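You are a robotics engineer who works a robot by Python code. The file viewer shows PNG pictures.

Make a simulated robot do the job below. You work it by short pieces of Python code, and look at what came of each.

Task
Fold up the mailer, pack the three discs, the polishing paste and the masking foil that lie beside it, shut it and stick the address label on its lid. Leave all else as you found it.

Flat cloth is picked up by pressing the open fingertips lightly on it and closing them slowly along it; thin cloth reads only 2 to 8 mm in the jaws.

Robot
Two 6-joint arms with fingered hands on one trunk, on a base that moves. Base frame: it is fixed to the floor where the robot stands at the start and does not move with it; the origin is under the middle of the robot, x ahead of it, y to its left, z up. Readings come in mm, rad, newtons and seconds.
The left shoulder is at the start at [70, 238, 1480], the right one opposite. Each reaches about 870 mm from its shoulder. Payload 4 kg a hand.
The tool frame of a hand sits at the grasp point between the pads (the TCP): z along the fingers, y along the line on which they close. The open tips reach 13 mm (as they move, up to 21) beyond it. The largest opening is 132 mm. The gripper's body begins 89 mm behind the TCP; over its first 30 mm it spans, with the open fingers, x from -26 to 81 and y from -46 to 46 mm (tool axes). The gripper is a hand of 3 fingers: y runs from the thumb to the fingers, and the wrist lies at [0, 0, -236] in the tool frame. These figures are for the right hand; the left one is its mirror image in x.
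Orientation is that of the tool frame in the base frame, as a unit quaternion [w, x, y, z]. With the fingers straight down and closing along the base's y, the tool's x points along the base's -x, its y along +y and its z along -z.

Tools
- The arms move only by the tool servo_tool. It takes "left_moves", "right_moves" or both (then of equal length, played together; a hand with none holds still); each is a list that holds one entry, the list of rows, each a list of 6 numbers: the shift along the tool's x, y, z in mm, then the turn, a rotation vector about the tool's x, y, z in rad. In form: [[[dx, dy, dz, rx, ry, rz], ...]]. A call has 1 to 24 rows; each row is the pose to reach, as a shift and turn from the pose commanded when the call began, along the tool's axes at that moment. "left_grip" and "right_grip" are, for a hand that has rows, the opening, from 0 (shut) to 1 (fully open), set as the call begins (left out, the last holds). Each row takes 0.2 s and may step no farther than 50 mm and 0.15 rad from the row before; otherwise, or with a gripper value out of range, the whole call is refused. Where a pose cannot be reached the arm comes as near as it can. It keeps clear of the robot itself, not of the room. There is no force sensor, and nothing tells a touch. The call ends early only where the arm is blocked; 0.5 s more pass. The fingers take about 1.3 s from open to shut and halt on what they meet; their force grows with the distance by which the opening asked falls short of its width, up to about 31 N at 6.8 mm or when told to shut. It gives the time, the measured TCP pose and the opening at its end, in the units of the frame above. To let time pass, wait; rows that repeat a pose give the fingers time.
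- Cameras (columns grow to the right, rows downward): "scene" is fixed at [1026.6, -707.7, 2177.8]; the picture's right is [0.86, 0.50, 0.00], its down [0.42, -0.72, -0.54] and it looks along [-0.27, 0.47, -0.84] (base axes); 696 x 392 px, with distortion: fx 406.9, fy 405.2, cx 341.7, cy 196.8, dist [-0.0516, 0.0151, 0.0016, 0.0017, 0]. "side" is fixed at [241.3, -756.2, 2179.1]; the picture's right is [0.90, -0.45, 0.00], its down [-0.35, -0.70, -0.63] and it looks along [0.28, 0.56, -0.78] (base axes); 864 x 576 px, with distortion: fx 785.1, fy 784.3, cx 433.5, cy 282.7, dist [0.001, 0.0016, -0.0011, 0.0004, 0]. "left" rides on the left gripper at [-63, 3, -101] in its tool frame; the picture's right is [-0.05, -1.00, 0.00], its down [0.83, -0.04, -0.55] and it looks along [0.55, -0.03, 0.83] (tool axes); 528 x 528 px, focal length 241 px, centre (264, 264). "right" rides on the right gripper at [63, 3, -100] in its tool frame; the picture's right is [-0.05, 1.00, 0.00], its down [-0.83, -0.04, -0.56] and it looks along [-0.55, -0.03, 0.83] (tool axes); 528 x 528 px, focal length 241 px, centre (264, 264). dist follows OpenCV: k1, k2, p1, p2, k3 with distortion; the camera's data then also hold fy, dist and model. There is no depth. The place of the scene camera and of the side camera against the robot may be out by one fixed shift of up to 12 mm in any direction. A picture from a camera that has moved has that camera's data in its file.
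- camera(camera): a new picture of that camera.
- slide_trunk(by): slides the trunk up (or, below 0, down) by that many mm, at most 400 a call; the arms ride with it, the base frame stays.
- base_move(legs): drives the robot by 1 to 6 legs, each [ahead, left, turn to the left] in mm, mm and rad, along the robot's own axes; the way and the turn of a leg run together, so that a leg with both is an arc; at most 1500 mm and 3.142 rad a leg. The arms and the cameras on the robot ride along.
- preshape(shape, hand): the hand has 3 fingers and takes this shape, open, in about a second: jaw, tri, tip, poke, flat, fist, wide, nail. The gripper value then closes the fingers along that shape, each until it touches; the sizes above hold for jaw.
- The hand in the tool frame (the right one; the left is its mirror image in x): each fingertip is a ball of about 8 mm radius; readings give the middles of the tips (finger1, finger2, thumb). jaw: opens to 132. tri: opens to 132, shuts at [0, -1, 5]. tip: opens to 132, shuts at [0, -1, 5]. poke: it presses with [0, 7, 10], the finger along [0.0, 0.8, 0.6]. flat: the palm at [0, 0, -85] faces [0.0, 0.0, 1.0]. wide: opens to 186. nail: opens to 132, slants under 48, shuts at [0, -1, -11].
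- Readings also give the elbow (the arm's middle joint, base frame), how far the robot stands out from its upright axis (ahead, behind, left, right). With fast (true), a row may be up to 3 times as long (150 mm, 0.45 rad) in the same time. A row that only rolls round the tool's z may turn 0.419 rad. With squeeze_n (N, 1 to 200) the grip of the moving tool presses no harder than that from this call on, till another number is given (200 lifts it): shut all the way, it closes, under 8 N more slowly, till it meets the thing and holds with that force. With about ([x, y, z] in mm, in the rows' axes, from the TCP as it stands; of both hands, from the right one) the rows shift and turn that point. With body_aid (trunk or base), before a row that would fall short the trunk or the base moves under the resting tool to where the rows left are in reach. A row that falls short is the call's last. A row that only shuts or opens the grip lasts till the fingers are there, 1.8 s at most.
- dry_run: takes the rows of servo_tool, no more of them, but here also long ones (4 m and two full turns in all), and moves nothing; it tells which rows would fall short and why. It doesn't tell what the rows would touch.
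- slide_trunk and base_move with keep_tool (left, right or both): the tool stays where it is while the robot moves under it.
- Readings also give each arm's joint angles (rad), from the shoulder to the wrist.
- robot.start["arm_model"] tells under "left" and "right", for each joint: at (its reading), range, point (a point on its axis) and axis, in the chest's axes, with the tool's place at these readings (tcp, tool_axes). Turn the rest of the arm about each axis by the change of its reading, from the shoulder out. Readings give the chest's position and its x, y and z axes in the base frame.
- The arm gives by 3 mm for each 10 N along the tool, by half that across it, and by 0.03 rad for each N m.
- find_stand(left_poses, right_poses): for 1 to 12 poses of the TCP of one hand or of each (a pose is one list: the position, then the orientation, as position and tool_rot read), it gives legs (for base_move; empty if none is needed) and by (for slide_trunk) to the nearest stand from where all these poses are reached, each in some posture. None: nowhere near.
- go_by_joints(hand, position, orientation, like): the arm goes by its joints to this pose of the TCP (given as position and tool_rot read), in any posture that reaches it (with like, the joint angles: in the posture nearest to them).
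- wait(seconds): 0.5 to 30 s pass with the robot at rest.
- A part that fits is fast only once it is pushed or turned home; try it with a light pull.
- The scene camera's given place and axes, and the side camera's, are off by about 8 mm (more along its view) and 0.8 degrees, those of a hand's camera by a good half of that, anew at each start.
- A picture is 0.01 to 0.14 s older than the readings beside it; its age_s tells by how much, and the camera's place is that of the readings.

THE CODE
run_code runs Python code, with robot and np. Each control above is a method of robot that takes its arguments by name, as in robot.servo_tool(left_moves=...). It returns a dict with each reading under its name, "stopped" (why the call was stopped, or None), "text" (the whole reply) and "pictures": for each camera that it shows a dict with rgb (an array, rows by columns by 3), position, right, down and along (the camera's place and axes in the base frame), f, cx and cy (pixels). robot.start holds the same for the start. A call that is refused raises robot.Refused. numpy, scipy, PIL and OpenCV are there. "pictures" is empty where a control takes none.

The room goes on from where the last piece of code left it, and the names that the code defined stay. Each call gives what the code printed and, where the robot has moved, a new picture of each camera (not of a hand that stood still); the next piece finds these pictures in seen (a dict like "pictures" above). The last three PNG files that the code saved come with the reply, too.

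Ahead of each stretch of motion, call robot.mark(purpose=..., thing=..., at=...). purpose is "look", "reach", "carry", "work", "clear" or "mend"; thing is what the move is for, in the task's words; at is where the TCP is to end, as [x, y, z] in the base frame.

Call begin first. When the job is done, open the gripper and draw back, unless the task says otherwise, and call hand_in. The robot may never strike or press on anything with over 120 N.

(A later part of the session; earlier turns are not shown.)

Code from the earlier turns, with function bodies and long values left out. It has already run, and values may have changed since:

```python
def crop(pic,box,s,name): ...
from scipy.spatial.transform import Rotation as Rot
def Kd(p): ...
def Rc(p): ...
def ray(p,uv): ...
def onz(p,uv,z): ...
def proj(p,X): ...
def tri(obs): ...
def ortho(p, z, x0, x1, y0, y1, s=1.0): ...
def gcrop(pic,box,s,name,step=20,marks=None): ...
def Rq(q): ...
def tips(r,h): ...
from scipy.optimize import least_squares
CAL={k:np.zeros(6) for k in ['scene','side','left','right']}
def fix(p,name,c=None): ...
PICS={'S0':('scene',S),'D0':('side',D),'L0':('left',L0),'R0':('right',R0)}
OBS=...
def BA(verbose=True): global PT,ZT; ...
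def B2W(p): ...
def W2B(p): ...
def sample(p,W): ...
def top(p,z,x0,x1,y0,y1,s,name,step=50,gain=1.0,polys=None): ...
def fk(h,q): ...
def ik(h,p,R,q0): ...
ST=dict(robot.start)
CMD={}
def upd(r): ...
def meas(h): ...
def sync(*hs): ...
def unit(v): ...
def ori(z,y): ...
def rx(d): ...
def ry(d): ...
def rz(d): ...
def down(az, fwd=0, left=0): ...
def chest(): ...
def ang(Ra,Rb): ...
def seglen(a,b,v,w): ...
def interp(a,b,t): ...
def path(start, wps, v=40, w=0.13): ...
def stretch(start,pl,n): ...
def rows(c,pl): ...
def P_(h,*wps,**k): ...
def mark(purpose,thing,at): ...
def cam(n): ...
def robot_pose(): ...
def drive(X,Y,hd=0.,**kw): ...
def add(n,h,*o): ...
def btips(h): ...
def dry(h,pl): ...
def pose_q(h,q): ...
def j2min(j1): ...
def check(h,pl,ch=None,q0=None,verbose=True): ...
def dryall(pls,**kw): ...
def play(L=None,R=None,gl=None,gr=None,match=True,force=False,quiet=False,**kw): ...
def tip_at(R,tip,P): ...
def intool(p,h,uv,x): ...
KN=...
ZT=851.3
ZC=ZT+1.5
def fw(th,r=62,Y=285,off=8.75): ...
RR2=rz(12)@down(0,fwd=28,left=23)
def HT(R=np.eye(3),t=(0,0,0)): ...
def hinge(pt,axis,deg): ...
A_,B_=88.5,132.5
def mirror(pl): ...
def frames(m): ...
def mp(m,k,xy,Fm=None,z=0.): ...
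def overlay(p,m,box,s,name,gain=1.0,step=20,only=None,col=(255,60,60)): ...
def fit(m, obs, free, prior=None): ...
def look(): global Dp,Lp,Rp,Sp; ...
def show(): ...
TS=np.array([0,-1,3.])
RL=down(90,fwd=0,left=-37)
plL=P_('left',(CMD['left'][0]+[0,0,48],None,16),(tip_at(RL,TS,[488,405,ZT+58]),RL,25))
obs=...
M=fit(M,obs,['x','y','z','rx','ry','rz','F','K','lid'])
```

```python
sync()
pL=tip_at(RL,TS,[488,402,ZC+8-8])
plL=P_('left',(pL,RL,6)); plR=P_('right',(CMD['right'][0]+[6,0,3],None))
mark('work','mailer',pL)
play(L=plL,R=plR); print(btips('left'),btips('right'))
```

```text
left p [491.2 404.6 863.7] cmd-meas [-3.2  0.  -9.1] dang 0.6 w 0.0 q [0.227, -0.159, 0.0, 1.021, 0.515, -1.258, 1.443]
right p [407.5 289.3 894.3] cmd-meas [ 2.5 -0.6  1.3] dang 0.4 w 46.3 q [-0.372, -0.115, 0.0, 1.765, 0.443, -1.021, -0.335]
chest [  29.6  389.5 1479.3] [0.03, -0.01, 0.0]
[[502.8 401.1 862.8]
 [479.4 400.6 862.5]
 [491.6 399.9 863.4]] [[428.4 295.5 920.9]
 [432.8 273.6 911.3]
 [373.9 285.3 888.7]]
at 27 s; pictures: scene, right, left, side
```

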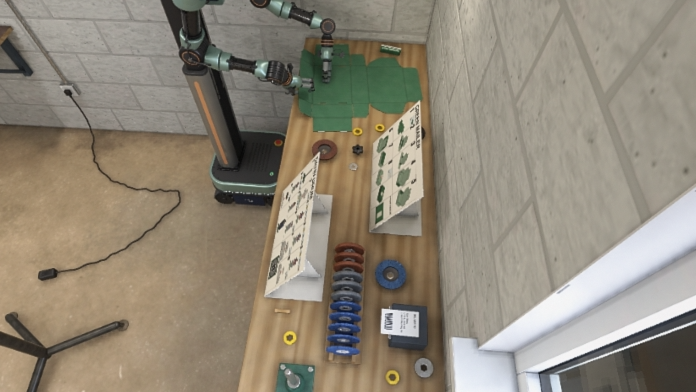

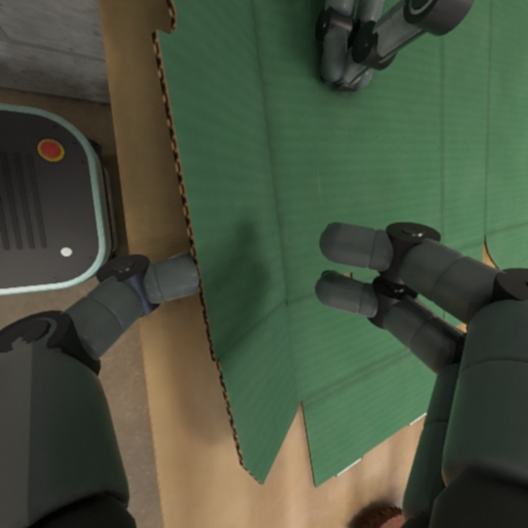

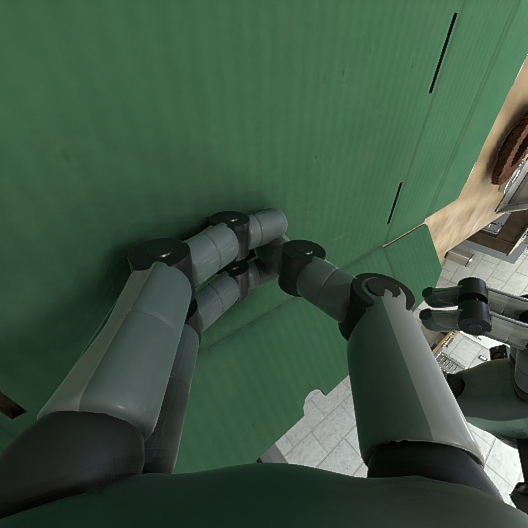

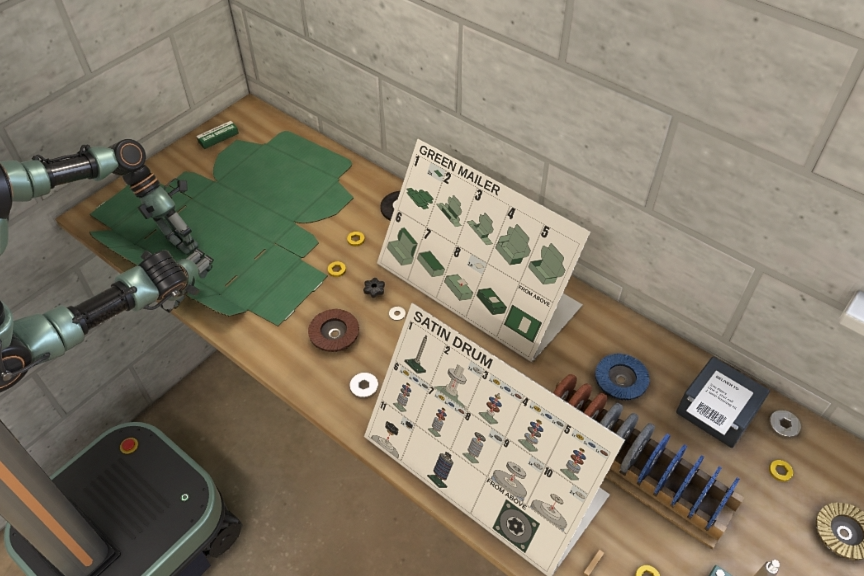

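```python
look()
M.update(z=ZC-.75,rx=0,ry=0,K=0,lid=0,F=40,x=519,y=392,rz=5)
overlay(Dp,M,(70,110,370,350),4.5,'a.png')
overlay(Rp,M,(0,0,528,528),2,'b.png')
```

```text
at 28 s; pictures: a.png, b.png
```

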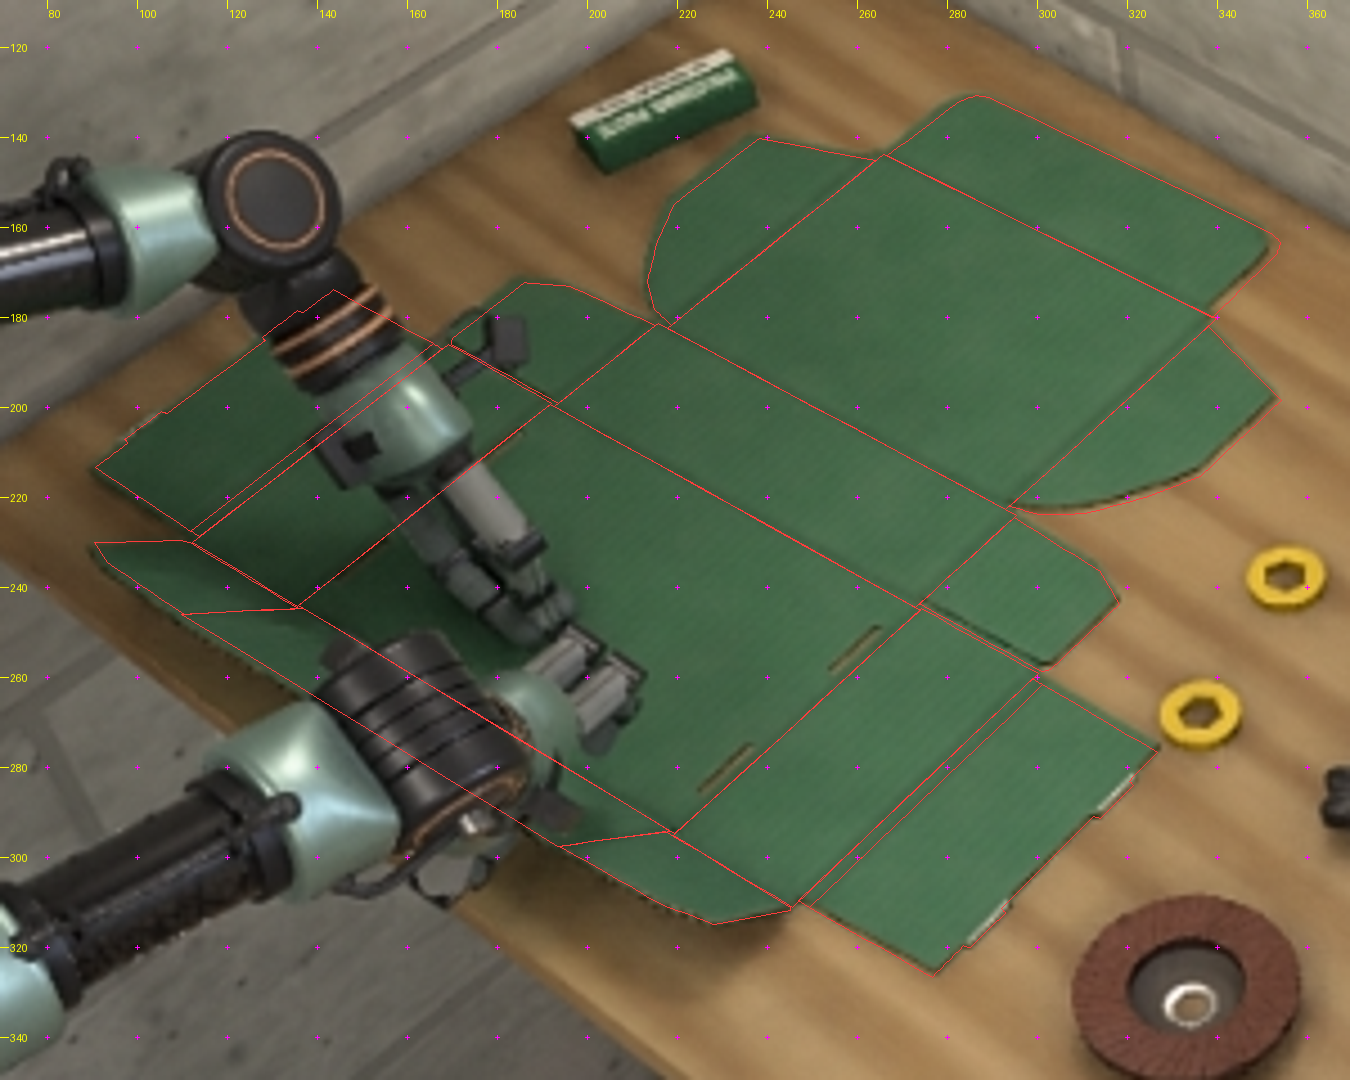

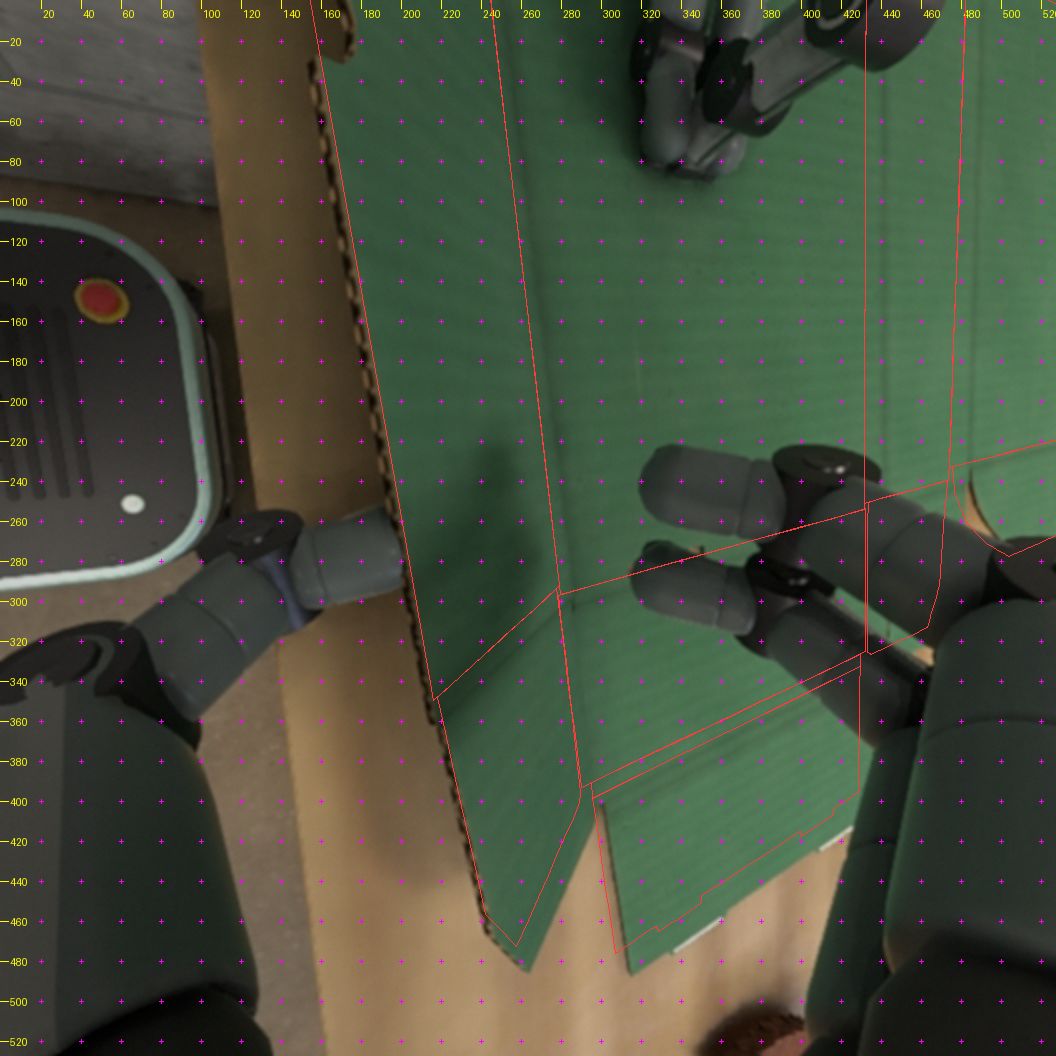

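```python
def raw(n): return robot.camera(camera=n)['pictures'][n]
PICS.update({'R3':('right',raw('right')),'D3':('side',raw('side')),'L3':('left',raw('left'))})
add('fl1',1,('R2',(342,469.5)))
add('flRF3',1,('R3',(314.5,486)),('D3',(277,325.5)))
add('earF3',None,('R3',(263.5,484.5)),('D3',(228,315)))
add('lidRB3',1,('R3',(484,240)),('D3',(293.3,222)))
add('spRF3',1,('R3',(300,400.5)),('D3',(247,310)),('L3',(424.5,222)))
add('slotRF3',1,('D3',(230.7,280.3)),('L3',(395,203)))
add('slotRB3',1,('D3',(259.3,253.7)),('L3',(443,53)))
OBS['zt']=(1.5,[]) if False else OBS['fl1']; del OBS['zt']
BA(); ZT=851.3
look()
obs=[(Dp,'IR',(-83,-293.5),(277,325.5)),(Dp,'IR',(83,-293.5),(327,275.5)),(Dp,'IL',(-83,293.5),(89.3,213.7)),(Dp,'eFL',(-149,214),(89,230.7)),(Dp,'WR',(312,-191),(353,197.5)),(Dp,'WL',(312,191),(237,139.7)),
(Rp,'F',(-165.5,-129.3),(215.5,361)),(Rp,'base',(-88.5,-129.3),(286,303)),(Rp,'eFR',(-149,-214),(263.5,484.5)),(Rp,'IR',(-83,-293.5),(314.5,486))]
M=fit(M,obs,['x','y','rz','F'])
Fm=frames(M); print(np.linalg.inv(Fm['F'])@np.r_[btips('right')[2],1])
```

```text
ZT 854.9429702924406 cost 45.69852445535343
scene [24.   4.9 -1.1] [ 0.7 -1.2 -1.2]
side [ 3.3 -9.4 -3.8] [-0.6  0.1 -0.3]
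left [-2.4  3.8 -2.5] [ 0.5 -0.6  0.1]
right [ 1.  -2.5  5.7] [ 0.7 -0.   0.1]
[('y1', 'R1', array([-0.3,  1.4])), ('fl1', 'L0', array([1.8, 0.4])), ('spRF3', 'R3', array([-1.8, -0.2])), ('spRF3', 'L3', array([ 2. , -0.8])), ('kn', 'D0', array([-0.3, -2.8])), ('kn', 'R2', array([ 1.7, -0.6])), ('kn', 'R2', array([-1.3,  0.7])), ('kn', 'L2', array([-3.7,  0.7])), ('kn', 'R2', array([ 1.7, -0.6])), ('kn', 'R2', array([-1.3,  0.7])), ('kn', 'L2', array([-3.7,  0.7]))]
{'x': 520.3, 'y': 386.7, 'rz': 5.9, 'F': 37.1} res [ 3.   1.1  1.9  0.6  0.6  2.2  1.2  3.2  1.3  0.2 -0.6  1.2  2.   1.8 -1.3 -2.4 -2.4 -5.8 -1.1 -5.9]
[-164.5  -85.9  -11.4    1. ]
at 28 s; pictures: none, as the robot has not moved
```

```python
from scipy.sparse import lil_matrix
def fastproj(pos,R,p,X):
    Xc=R@(X-pos); x=Xc[0]/Xc[2];y=Xc[1]/Xc[2]; d=p.get('dist')
    if d is not None:
        r2=x*x+y*y; f=1+d[0]*r2+d[1]*r2*r2
        x,y=x*f+2*d[2]*x*y+d[3]*(r2+2*x*x), y*f+d[2]*(r2+2*y*y)+2*d[3]*x*y
    return np.array([p['f']*x+p['cx'],p.get('fy',p['f'])*y+p['cy']])
def BA(zt0=852.,verbose=True):
    global PT,ZTV
    names=list(OBS); cams=list(CAL); hp=[k for k in PICS if PICS[k][0] in('left','right')]
    x0=[np.concatenate([CAL[c] for c in cams]),[zt0],np.zeros(6*len(hp))]
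    for n in names: x0.append(tri([(fix(PICS[k][1],PICS[k][0]),uv) for k,uv in OBS[n][1]])[0])
    x0=np.concatenate(x0); n0=25+6*len(hp)
    def res(x,lab=None):
        c={k:x[6*i:6*i+6] for i,k in enumerate(cams)}; zt=x[24]; X=x[n0:].reshape(-1,3); e6=dict(zip(hp,x[25:n0].reshape(-1,6)))
        F={k:fix(p,n,c[n]+e6.get(k,0)) for k,(n,p) in PICS.items()}; F={k:(f['position'],Rc(f),f) for k,f in F.items()}
        G={k:fix(p,n,c[n]) for k,(n,p) in PICS.items()}; G={k:(f['position'],Rc(f),f) for k,f in G.items()}
        r=[(zt-zt0)/0.7]
        for k in hp: r+=list(e6[k][:3]/1.0)+list(e6[k][3:]/0.004)
        for k in cams:
            fixed=k in('scene','side')
            r+=list(c[k][:3]/(10 if fixed else 4))+list(c[k][3:]/(0.02 if fixed else 0.01))
        for n,Xi in zip(names,X):
            h,o=OBS[n]
            if h is not None: r.append((Xi[2]-zt-h)/1.0)
            for k,uv in o:
                e=fastproj(*F[k],Xi)-uv; r+=list(e/0.7)
                if lab is not None: lab.append((n,k,e))
        for Xi,k,uv in KN:
            e=fastproj(*G[k],Xi)-uv; r+=list(e/(2.5 if k in hp else 1.2))
            if lab is not None: lab.append(('kn',k,e))
        return np.array(r)
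    s=least_squares(res,x0,x_scale='jac')
    for i,k in enumerate(cams): CAL[k]=s.x[6*i:6*i+6]
    ZTV=s.x[24]; PT=dict(zip(names,s.x[n0:].reshape(-1,3)))
    lab=[];res(s.x,lab)
    if verbose:
        print('ZT',ZTV,'cost',s.cost)
        for k in cams: print(k,CAL[k][:3],np.degrees(CAL[k][3:]))
        for k,e in zip(hp,s.x[25:n0].reshape(-1,6)): print(k,e[:3],np.degrees(e[3:]))
        print([(n,k,e) for n,k,e in lab if np.abs(e).max()>1.5])
BA(); ZT=852.; ZC=853.7
look(); M['z']=ZT+.9
obs=[({'side':Dp,'right':Rp}['side' if o[0]['f']>500 else 'right'],)+o[1:] for o in obs]
M=fit(M,obs,['x','y','rz','F'])
Fm=frames(M); print(np.linalg.inv(Fm['F'])@np.r_[btips('right')[2],1])
```

```text
ZT 852.5329566948872 cost 34.755787726574766
scene [17.9  2.1  2.4] [ 0.8 -1.5 -1.1]
side [ 2.3 -8.3 -0.2] [-0.7  0.  -0.3]
left [-2.3  4.3  0.7] [ 0.1 -0.4  0.3]
right [ 0.8 -1.4  6.8] [ 0.1 -0.2  0.2]
L0 [ 0.   0.1 -0.1] [-0.   0.   0.1]
R0 [0.5 0.3 0.1] [ 0.1 -0.1 -0. ]
L1 [0.5 0.2 0.1] [ 0.1 -0.1 -0.1]
R1 [0.1 0.6 0.8] [ 0.3 -0.1 -0.1]
L2 [ 0.1 -0.1 -0.1] [-0. -0.  0.]
R2 [ 0.5 -0.6  0.4] [-0.2 -0.1  0.1]
R3 [-1.4 -0.7  0.5] [-0.2  0.3 -0. ]
L3 [ 0.4 -0.   0. ] [-0.  -0.1  0. ]
[('kn', 'D0', array([ 0.1, -2.1])), ('kn', 'R2', array([ 2.1, -0.8])), ('kn', 'R2', array([-2.5,  0.8])), ('kn', 'L2', array([-2.5,  1. ])), ('kn', 'R2', array([ 2.1, -0.8])), ('kn', 'R2', array([-2.5,  0.8])), ('kn', 'L2', array([-2.5,  1. ]))]
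{'x': 520.7, 'y': 387.7, 'rz': 5.7, 'F': 37.3} res [ 2.4  0.6  1.6  0.2  0.3  1.   0.8  1.8  1.5 -0.2 -0.3  0.4  1.6  1.6 -1.2 -2.4 -2.6 -1.4 -1.1 -1.3]
[-164.1  -87.3  -12.6    1. ]
at 28 s; pictures: none, as the robot has not moved
```

```python
def at(k,xy,z=0,**a):
    m=dict(M); m.update(a); return mp(m,k,xy,z=z)
TH_N=np.array([0.5,-32,-11.5])
arc=[(40,70),(47,65),(58,62),(70,62),(83,62),(96,62),(110,62)]
off=CMD['right'][0]*0
plR=P_('right',*[(tip_at(RR2,TH_N,at('F',(-A_-r,-88),z=-9.5,F=a)),RR2,12) for a,r in arc])
check('right',plR)
mark('work','mailer',plR[-1][0])
play(R=plR); print(btips('right'),ST['right_fingertips'])
```

```text
right n 12 ikerr 0.0 margin 0.27 self 0.02 |j6|>1.03 jump 0.03 armYmax 266 armZmin 1032 q [-0.14, -0.13, 0.0, 1.64, 0.38, -1.12, -0.25]
left p [490.9 404.7 863.8] cmd-meas [-2.9 -0.1 -9.2] dang 0.6 w 0.0 q [0.23, -0.161, 0.0, 1.018, 0.513, -1.257, 1.442]
right p [485.4 298.5 919.5] cmd-meas [ 1.7 -1.3 -0.8] dang 0.4 w 42.2 q [-0.147, -0.136, 0.0, 1.66, 0.368, -1.131, -0.25]
chest [  29.9  389.9 1479.2] [0.01, 0.0, 0.01]
[[506.6 304.8 945.8]
 [511.  282.9 936.2]
 [453.8 294.  915.3]] [[11.9, 30.5, -10.6], [-12.4, 30.2, -10.6], [0.3, -30.4, -10.6]]
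at 31 s; pictures: scene, right, side
```

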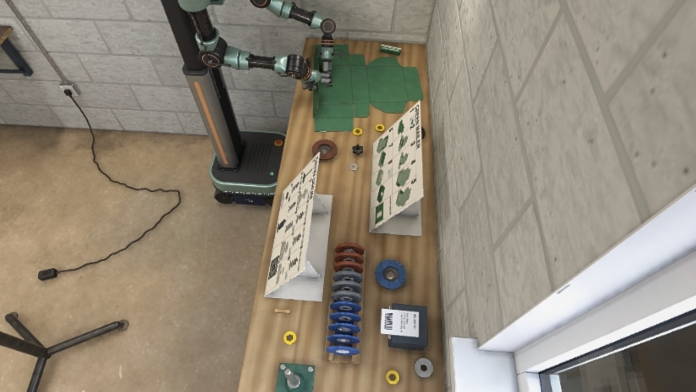

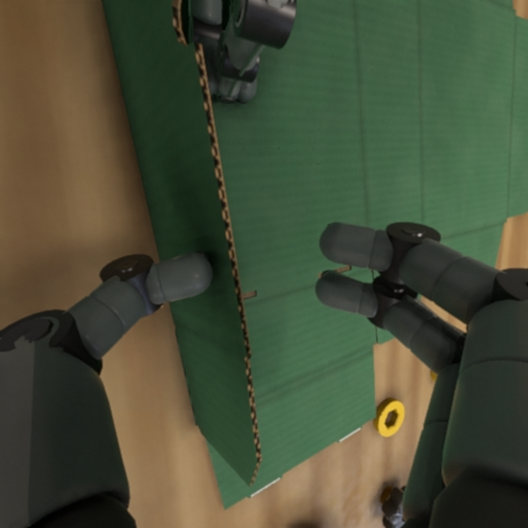

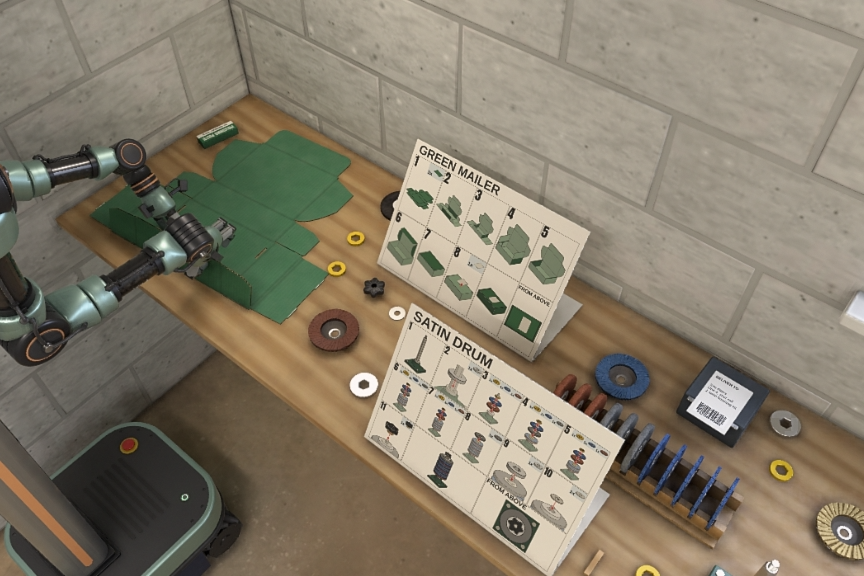

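```python
R110=cam('right')
plR=P_('right',*[(tip_at(RR2,TH_N,at('F',(-A_-62,-88),z=-9.5,F=a)),RR2,14) for a in (97,84,70)])
mark('clear','mailer',plR[-1][0])
play(R=plR); look()
M['F']=80
overlay(Dp,M,(70,110,370,350),4,'a.png',gain=1.3)
overlay(Rp,M,(0,0,528,528),2,'b.png',gain=1.5)
```

```text
left p [490.9 405.1 863.5] cmd-meas [-2.9 -0.5 -8.9] dang 0.6 w 0.0 q [0.23, -0.159, 0.0, 1.018, 0.513, -1.258, 1.443]
right p [444.1 293.1 913.2] cmd-meas [ 0.7 -0.1 -1. ] dang 0.2 w 43.0 q [-0.274, -0.134, 0.0, 1.752, 0.387, -1.103, -0.283]
chest [  28.9  389.7 1479.1] [0.01, 0.02, 0.01]
at 33 s; pictures: scene, right, side, a.png, b.png
```

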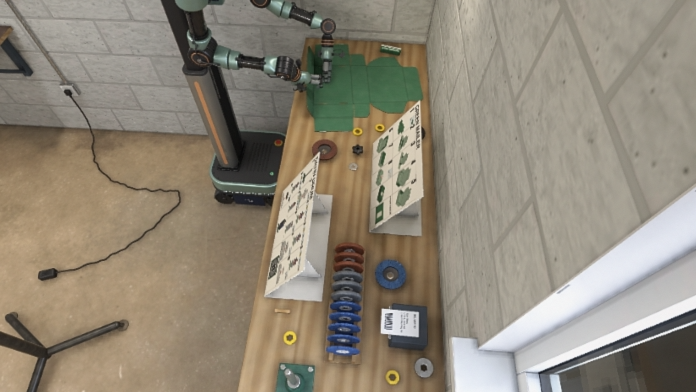

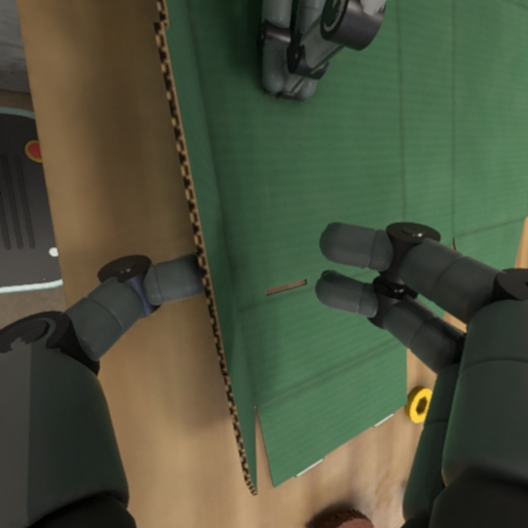

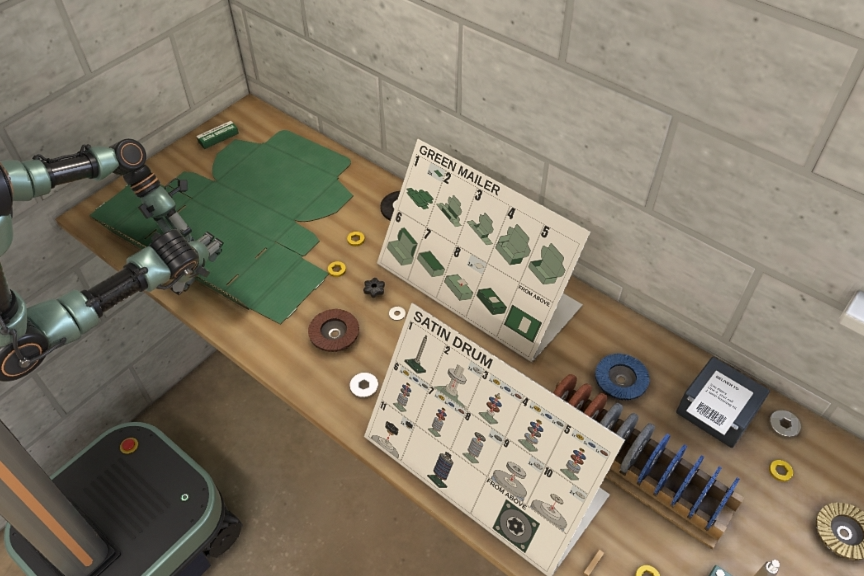

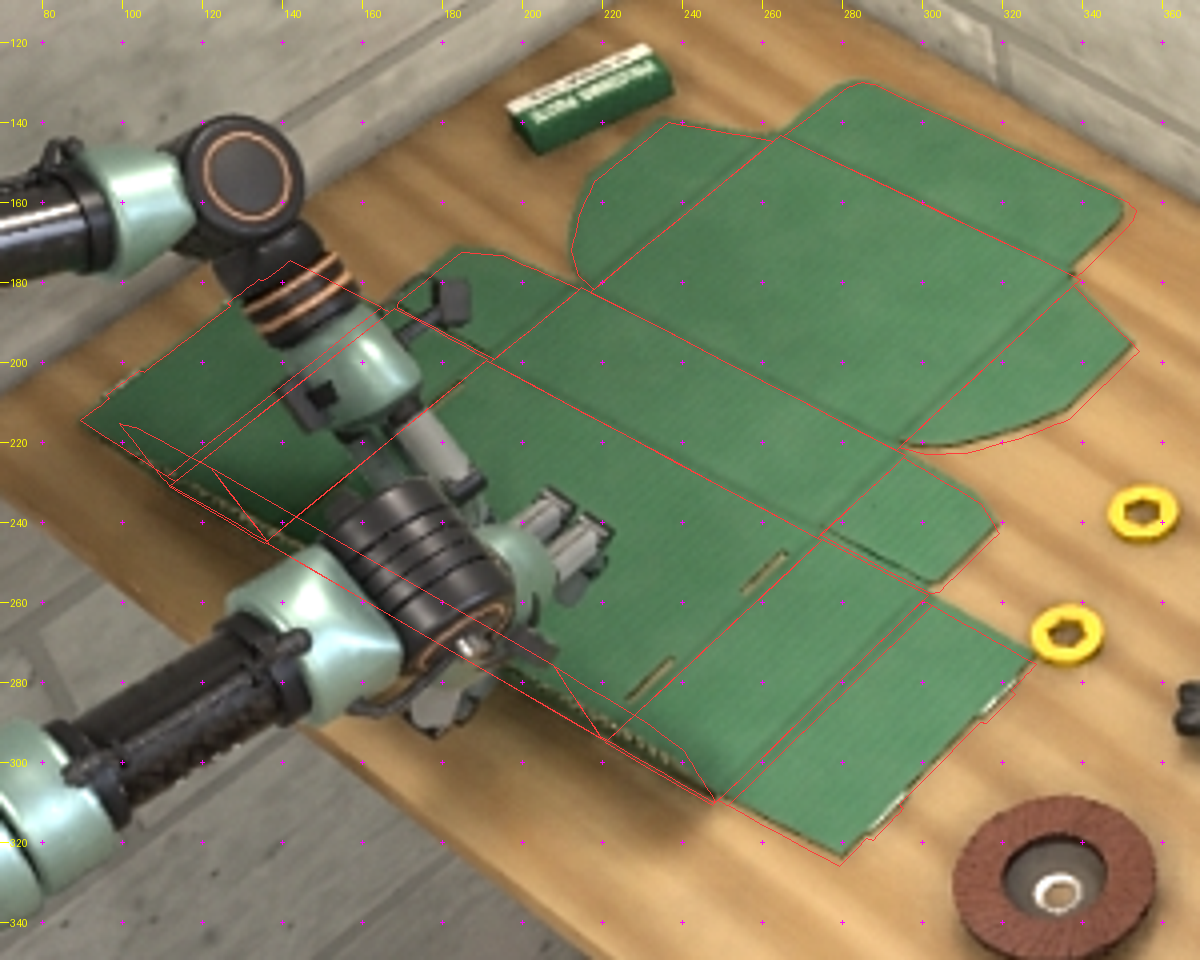

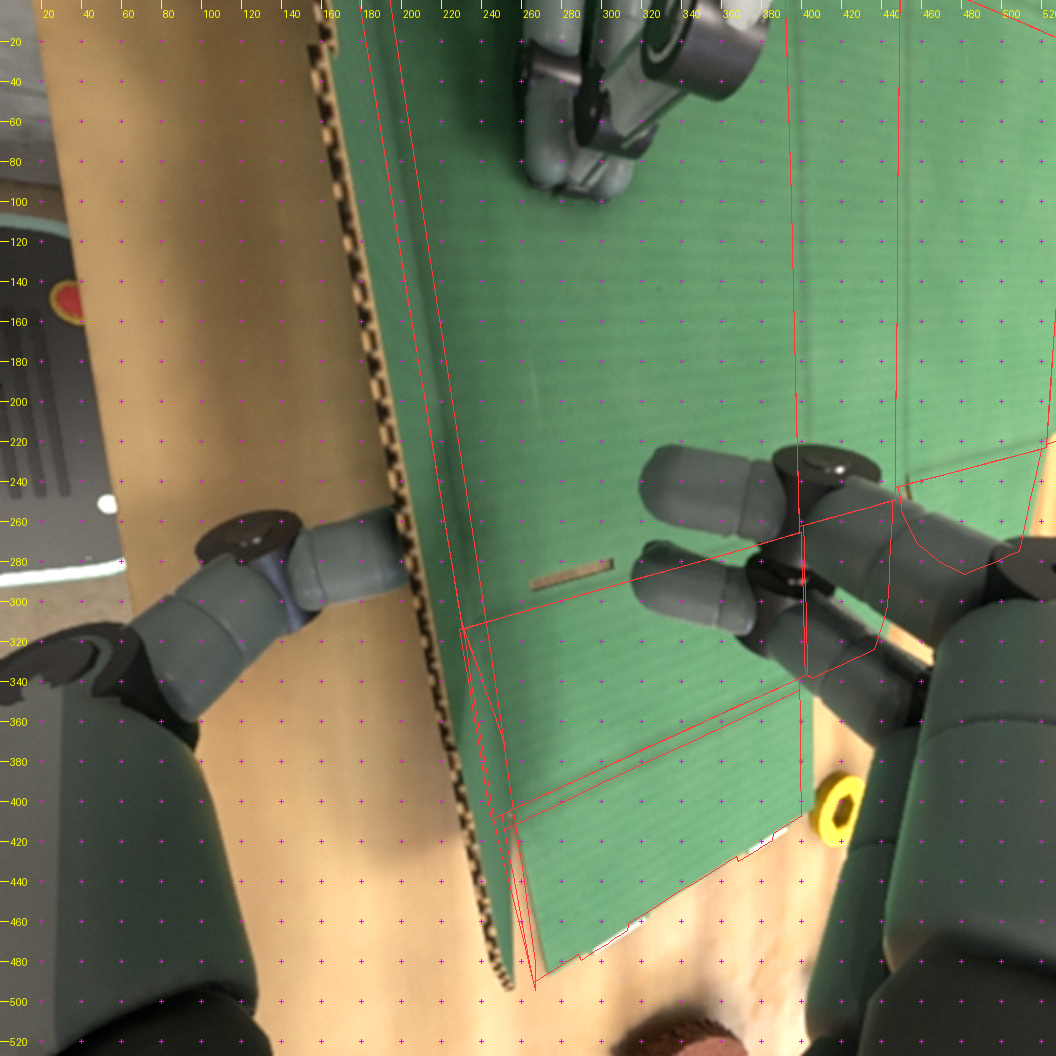

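```python
plR=P_('right',*[(tip_at(RR2,TH_N,at('F',(-A_-62,-88),z=-9.5,F=a)),RR2,14) for a in (58,46)])
play(R=plR); look()
M['F']=60
overlay(Dp,M,(70,110,370,350),4,'a.png',gain=1.3)
overlay(Rp,M,(0,0,528,528),2,'b.png',gain=1.5)
```

```text
left p [490.9 405.1 863.4] cmd-meas [-2.9 -0.5 -8.8] dang 0.5 w 0.0 q [0.23, -0.159, 0.0, 1.018, 0.513, -1.258, 1.443]
right p [424.1 291.2 896.5] cmd-meas [ 1.1 -0.2 -1.3] dang 0.2 w 43.1 q [-0.323, -0.124, 0.0, 1.738, 0.414, -1.047, -0.314]
chest [  29.1  389.9 1479.1] [0.0, 0.02, 0.01]
at 34 s; pictures: scene, right, side, a.png, b.png
```

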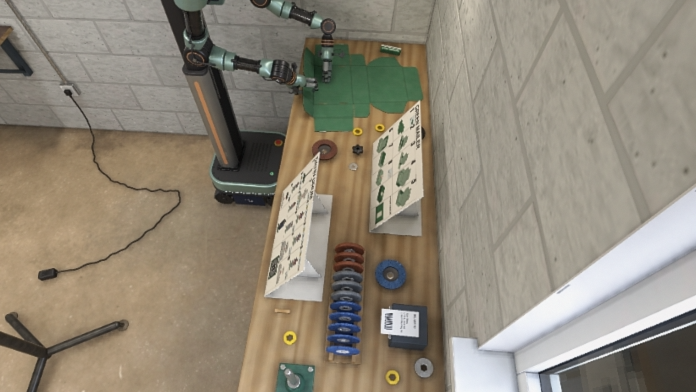

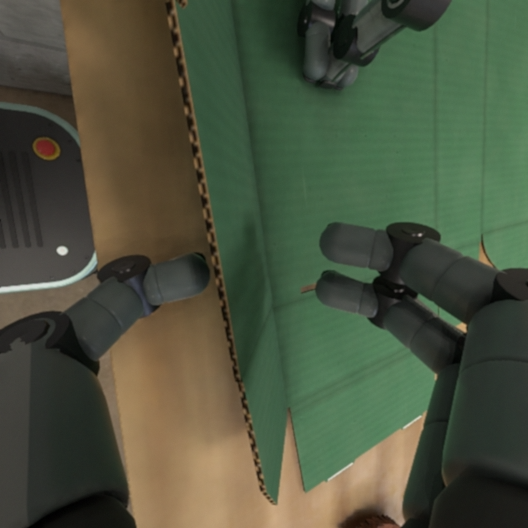

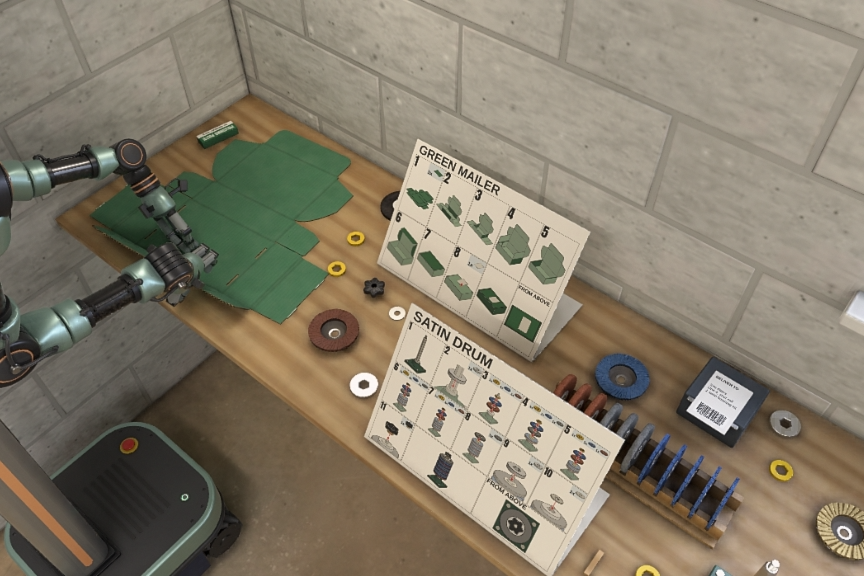

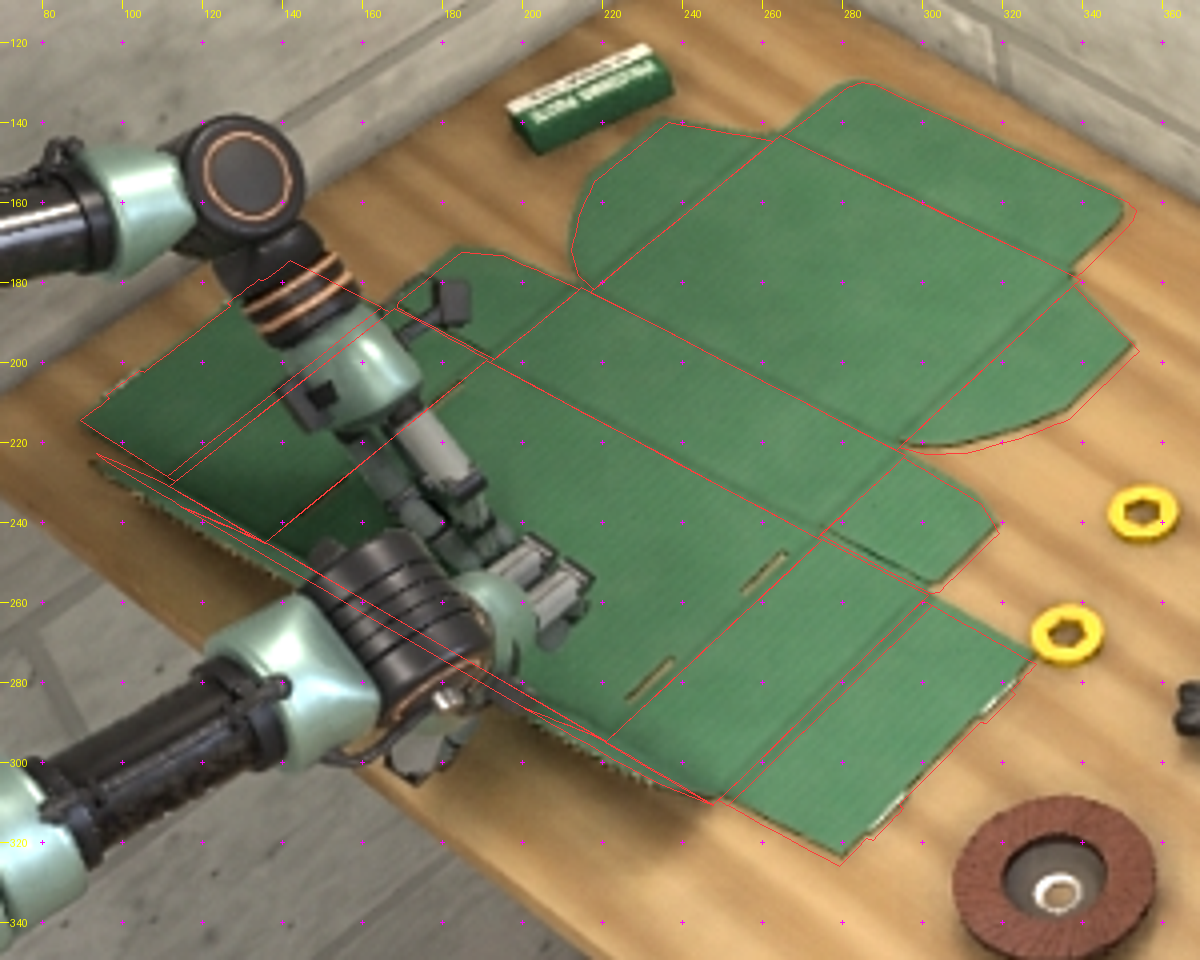

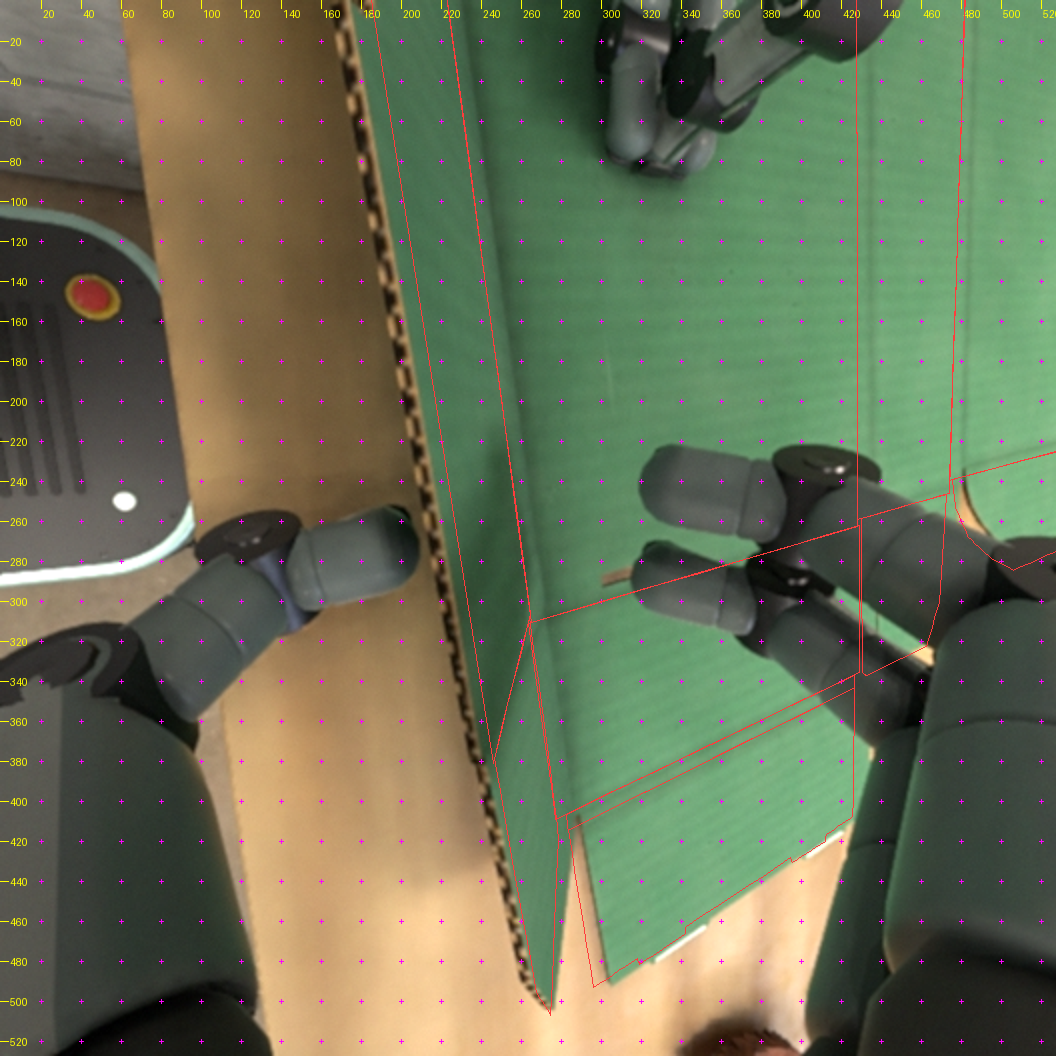

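```python
M.update(x=521,y=388.5,F=54)
mark('reach','mailer',tip_at(RL,TS,[556,405,ZC+8]))
CMD['left']=(CMD['left'][0]+[2.5,0,0],CMD['left'][1])
pL=tip_at(RL,TS,[556,405,ZC+8-8])
plL=P_('left',(CMD['left'][0]+[2,0,16],None,8),(CMD['left'][0]+[30,0,26],None,20),(pL+[-3,0,17],None,20),(pL,None,7))
play(L=plL); print(btips('left'))
Rb=cam('right'); overlay(Rb,M,(0,0,528,528),2,'b.png',gain=1.5)
```

```text
left p [551.5 407.9 861.7] cmd-meas [ 4.5 -0.3 -6.2] dang 0.4 w 0.0 q [0.55, -0.129, 0.0, 0.527, 0.599, -1.112, 1.363]
right p [422.4 291.4 896.1] cmd-meas [ 2.7 -0.4 -0.9] dang 0.2 w 43.1 q [-0.323, -0.124, 0.0, 1.737, 0.414, -1.045, -0.316]
chest [  26.1  390.5 1478.9] [-0.0, -0.1, 0.02]
[[563.  404.3 860.7]
 [539.5 403.  861.7]
 [551.  405.4 861.1]]
at 37 s; pictures: scene, left, side, b.png
```

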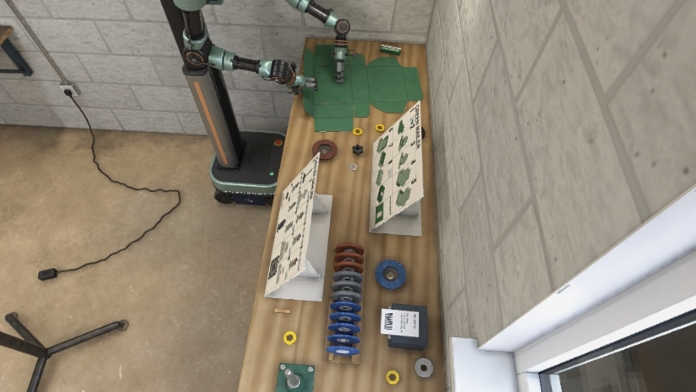

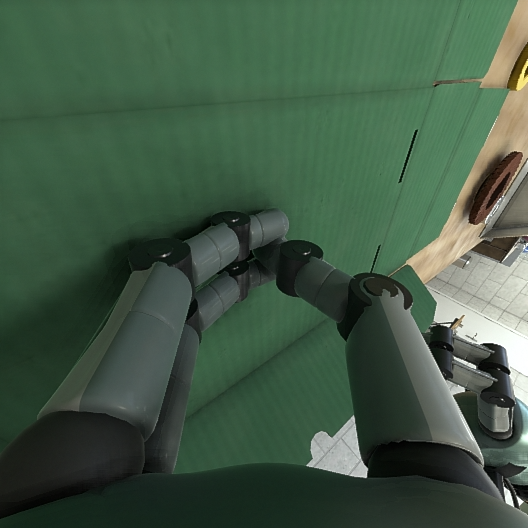

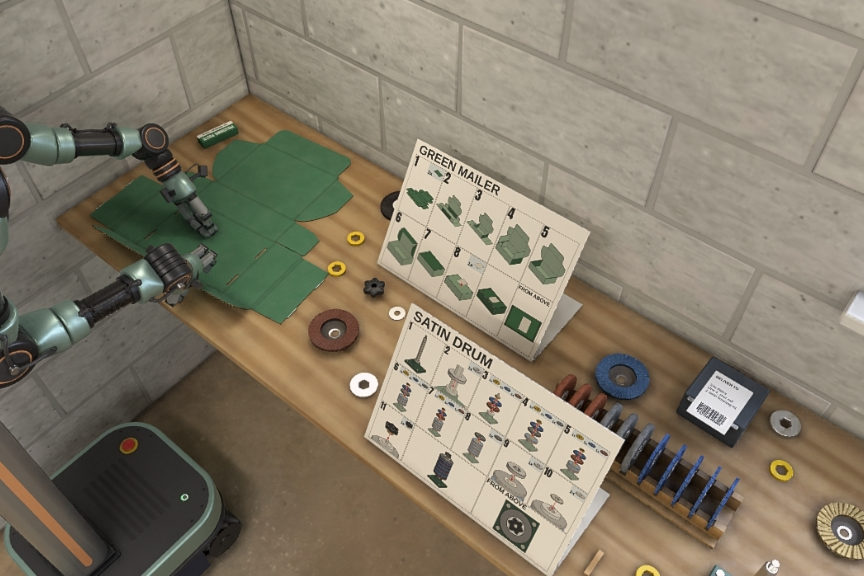

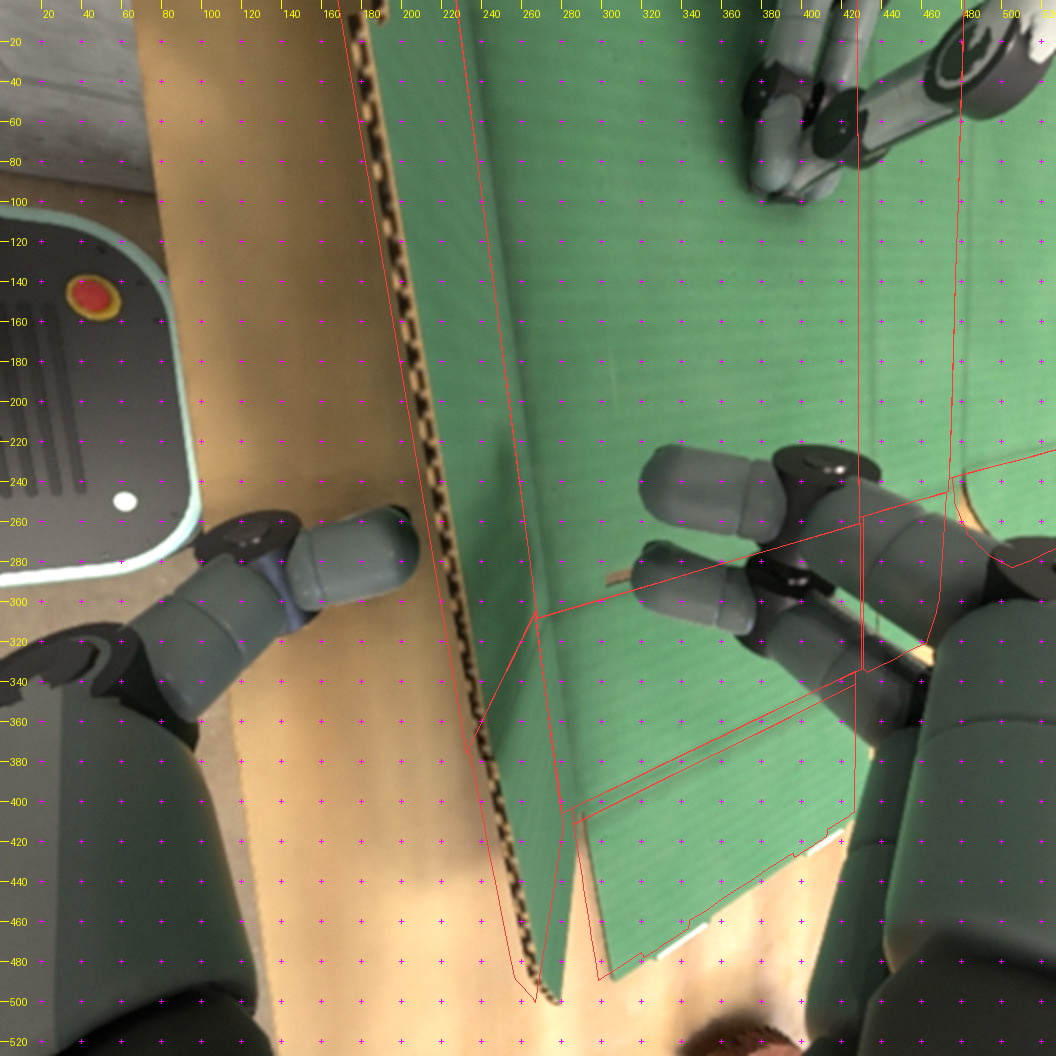

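```python
sync('right')
fwp=lambda a,r=62:(tip_at(RR2,TH_N,at('F',(-A_-r,-88),z=-9.5,F=a)),RR2)
plR=P_('right',*[fwp(a)+(16,) for a in (60,75,90,105,120,133,145,156)])
mark('work','mailer',plR[-1][0])
play(R=plR); print(btips('right'))
R155=cam('right'); 
plR=P_('right',*[fwp(a)+(20,) for a in (140,122,104,86,68)])
mark('clear','mailer',plR[-1][0])
play(R=plR); look()
m=dict(M,F=156); overlay(R155,m,(0,0,528,528),1.6,'a.png',gain=1.5)
M['F']=80; overlay(Rp,M,(0,0,528,528),1.6,'b.png',gain=1.5)
```

```text
left p [556.8 406.1 862.3] cmd-meas [-0.8  1.5 -6.8] dang 0.6 w 0.0 q [0.564, -0.129, 0.0, 0.506, 0.604, -1.098, 1.349]
right p [526.5 302.3 894.8] cmd-meas [ 1.2 -0.2 -3.7] dang 0.6 w 43.6 q [0.003, -0.117, 0.0, 1.428, 0.403, -1.052, -0.264]
chest [  26.5  390.5 1479.6] [-0.01, -0.05, 0.0]
[[547.9 308.4 921. ]
 [552.1 286.6 911.3]
 [496.  295.  894.7]]
left p [556.8 406.1 862.3] cmd-meas [-0.8  1.5 -6.8] dang 0.5 w 0.0 q [0.557, -0.129, 0.0, 0.522, 0.6, -1.107, 1.358]
right p [446.4 293.9 911. ] cmd-meas [-3.2 -0.3  0.1] dang 0.3 w 42.6 q [-0.264, -0.129, 0.0, 1.731, 0.401, -1.094, -0.284]
chest [  29.2  389.6 1480.1] [0.01, 0.01, 0.0]
at 42 s; pictures: scene, right, left, side, a.png, b.png
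```

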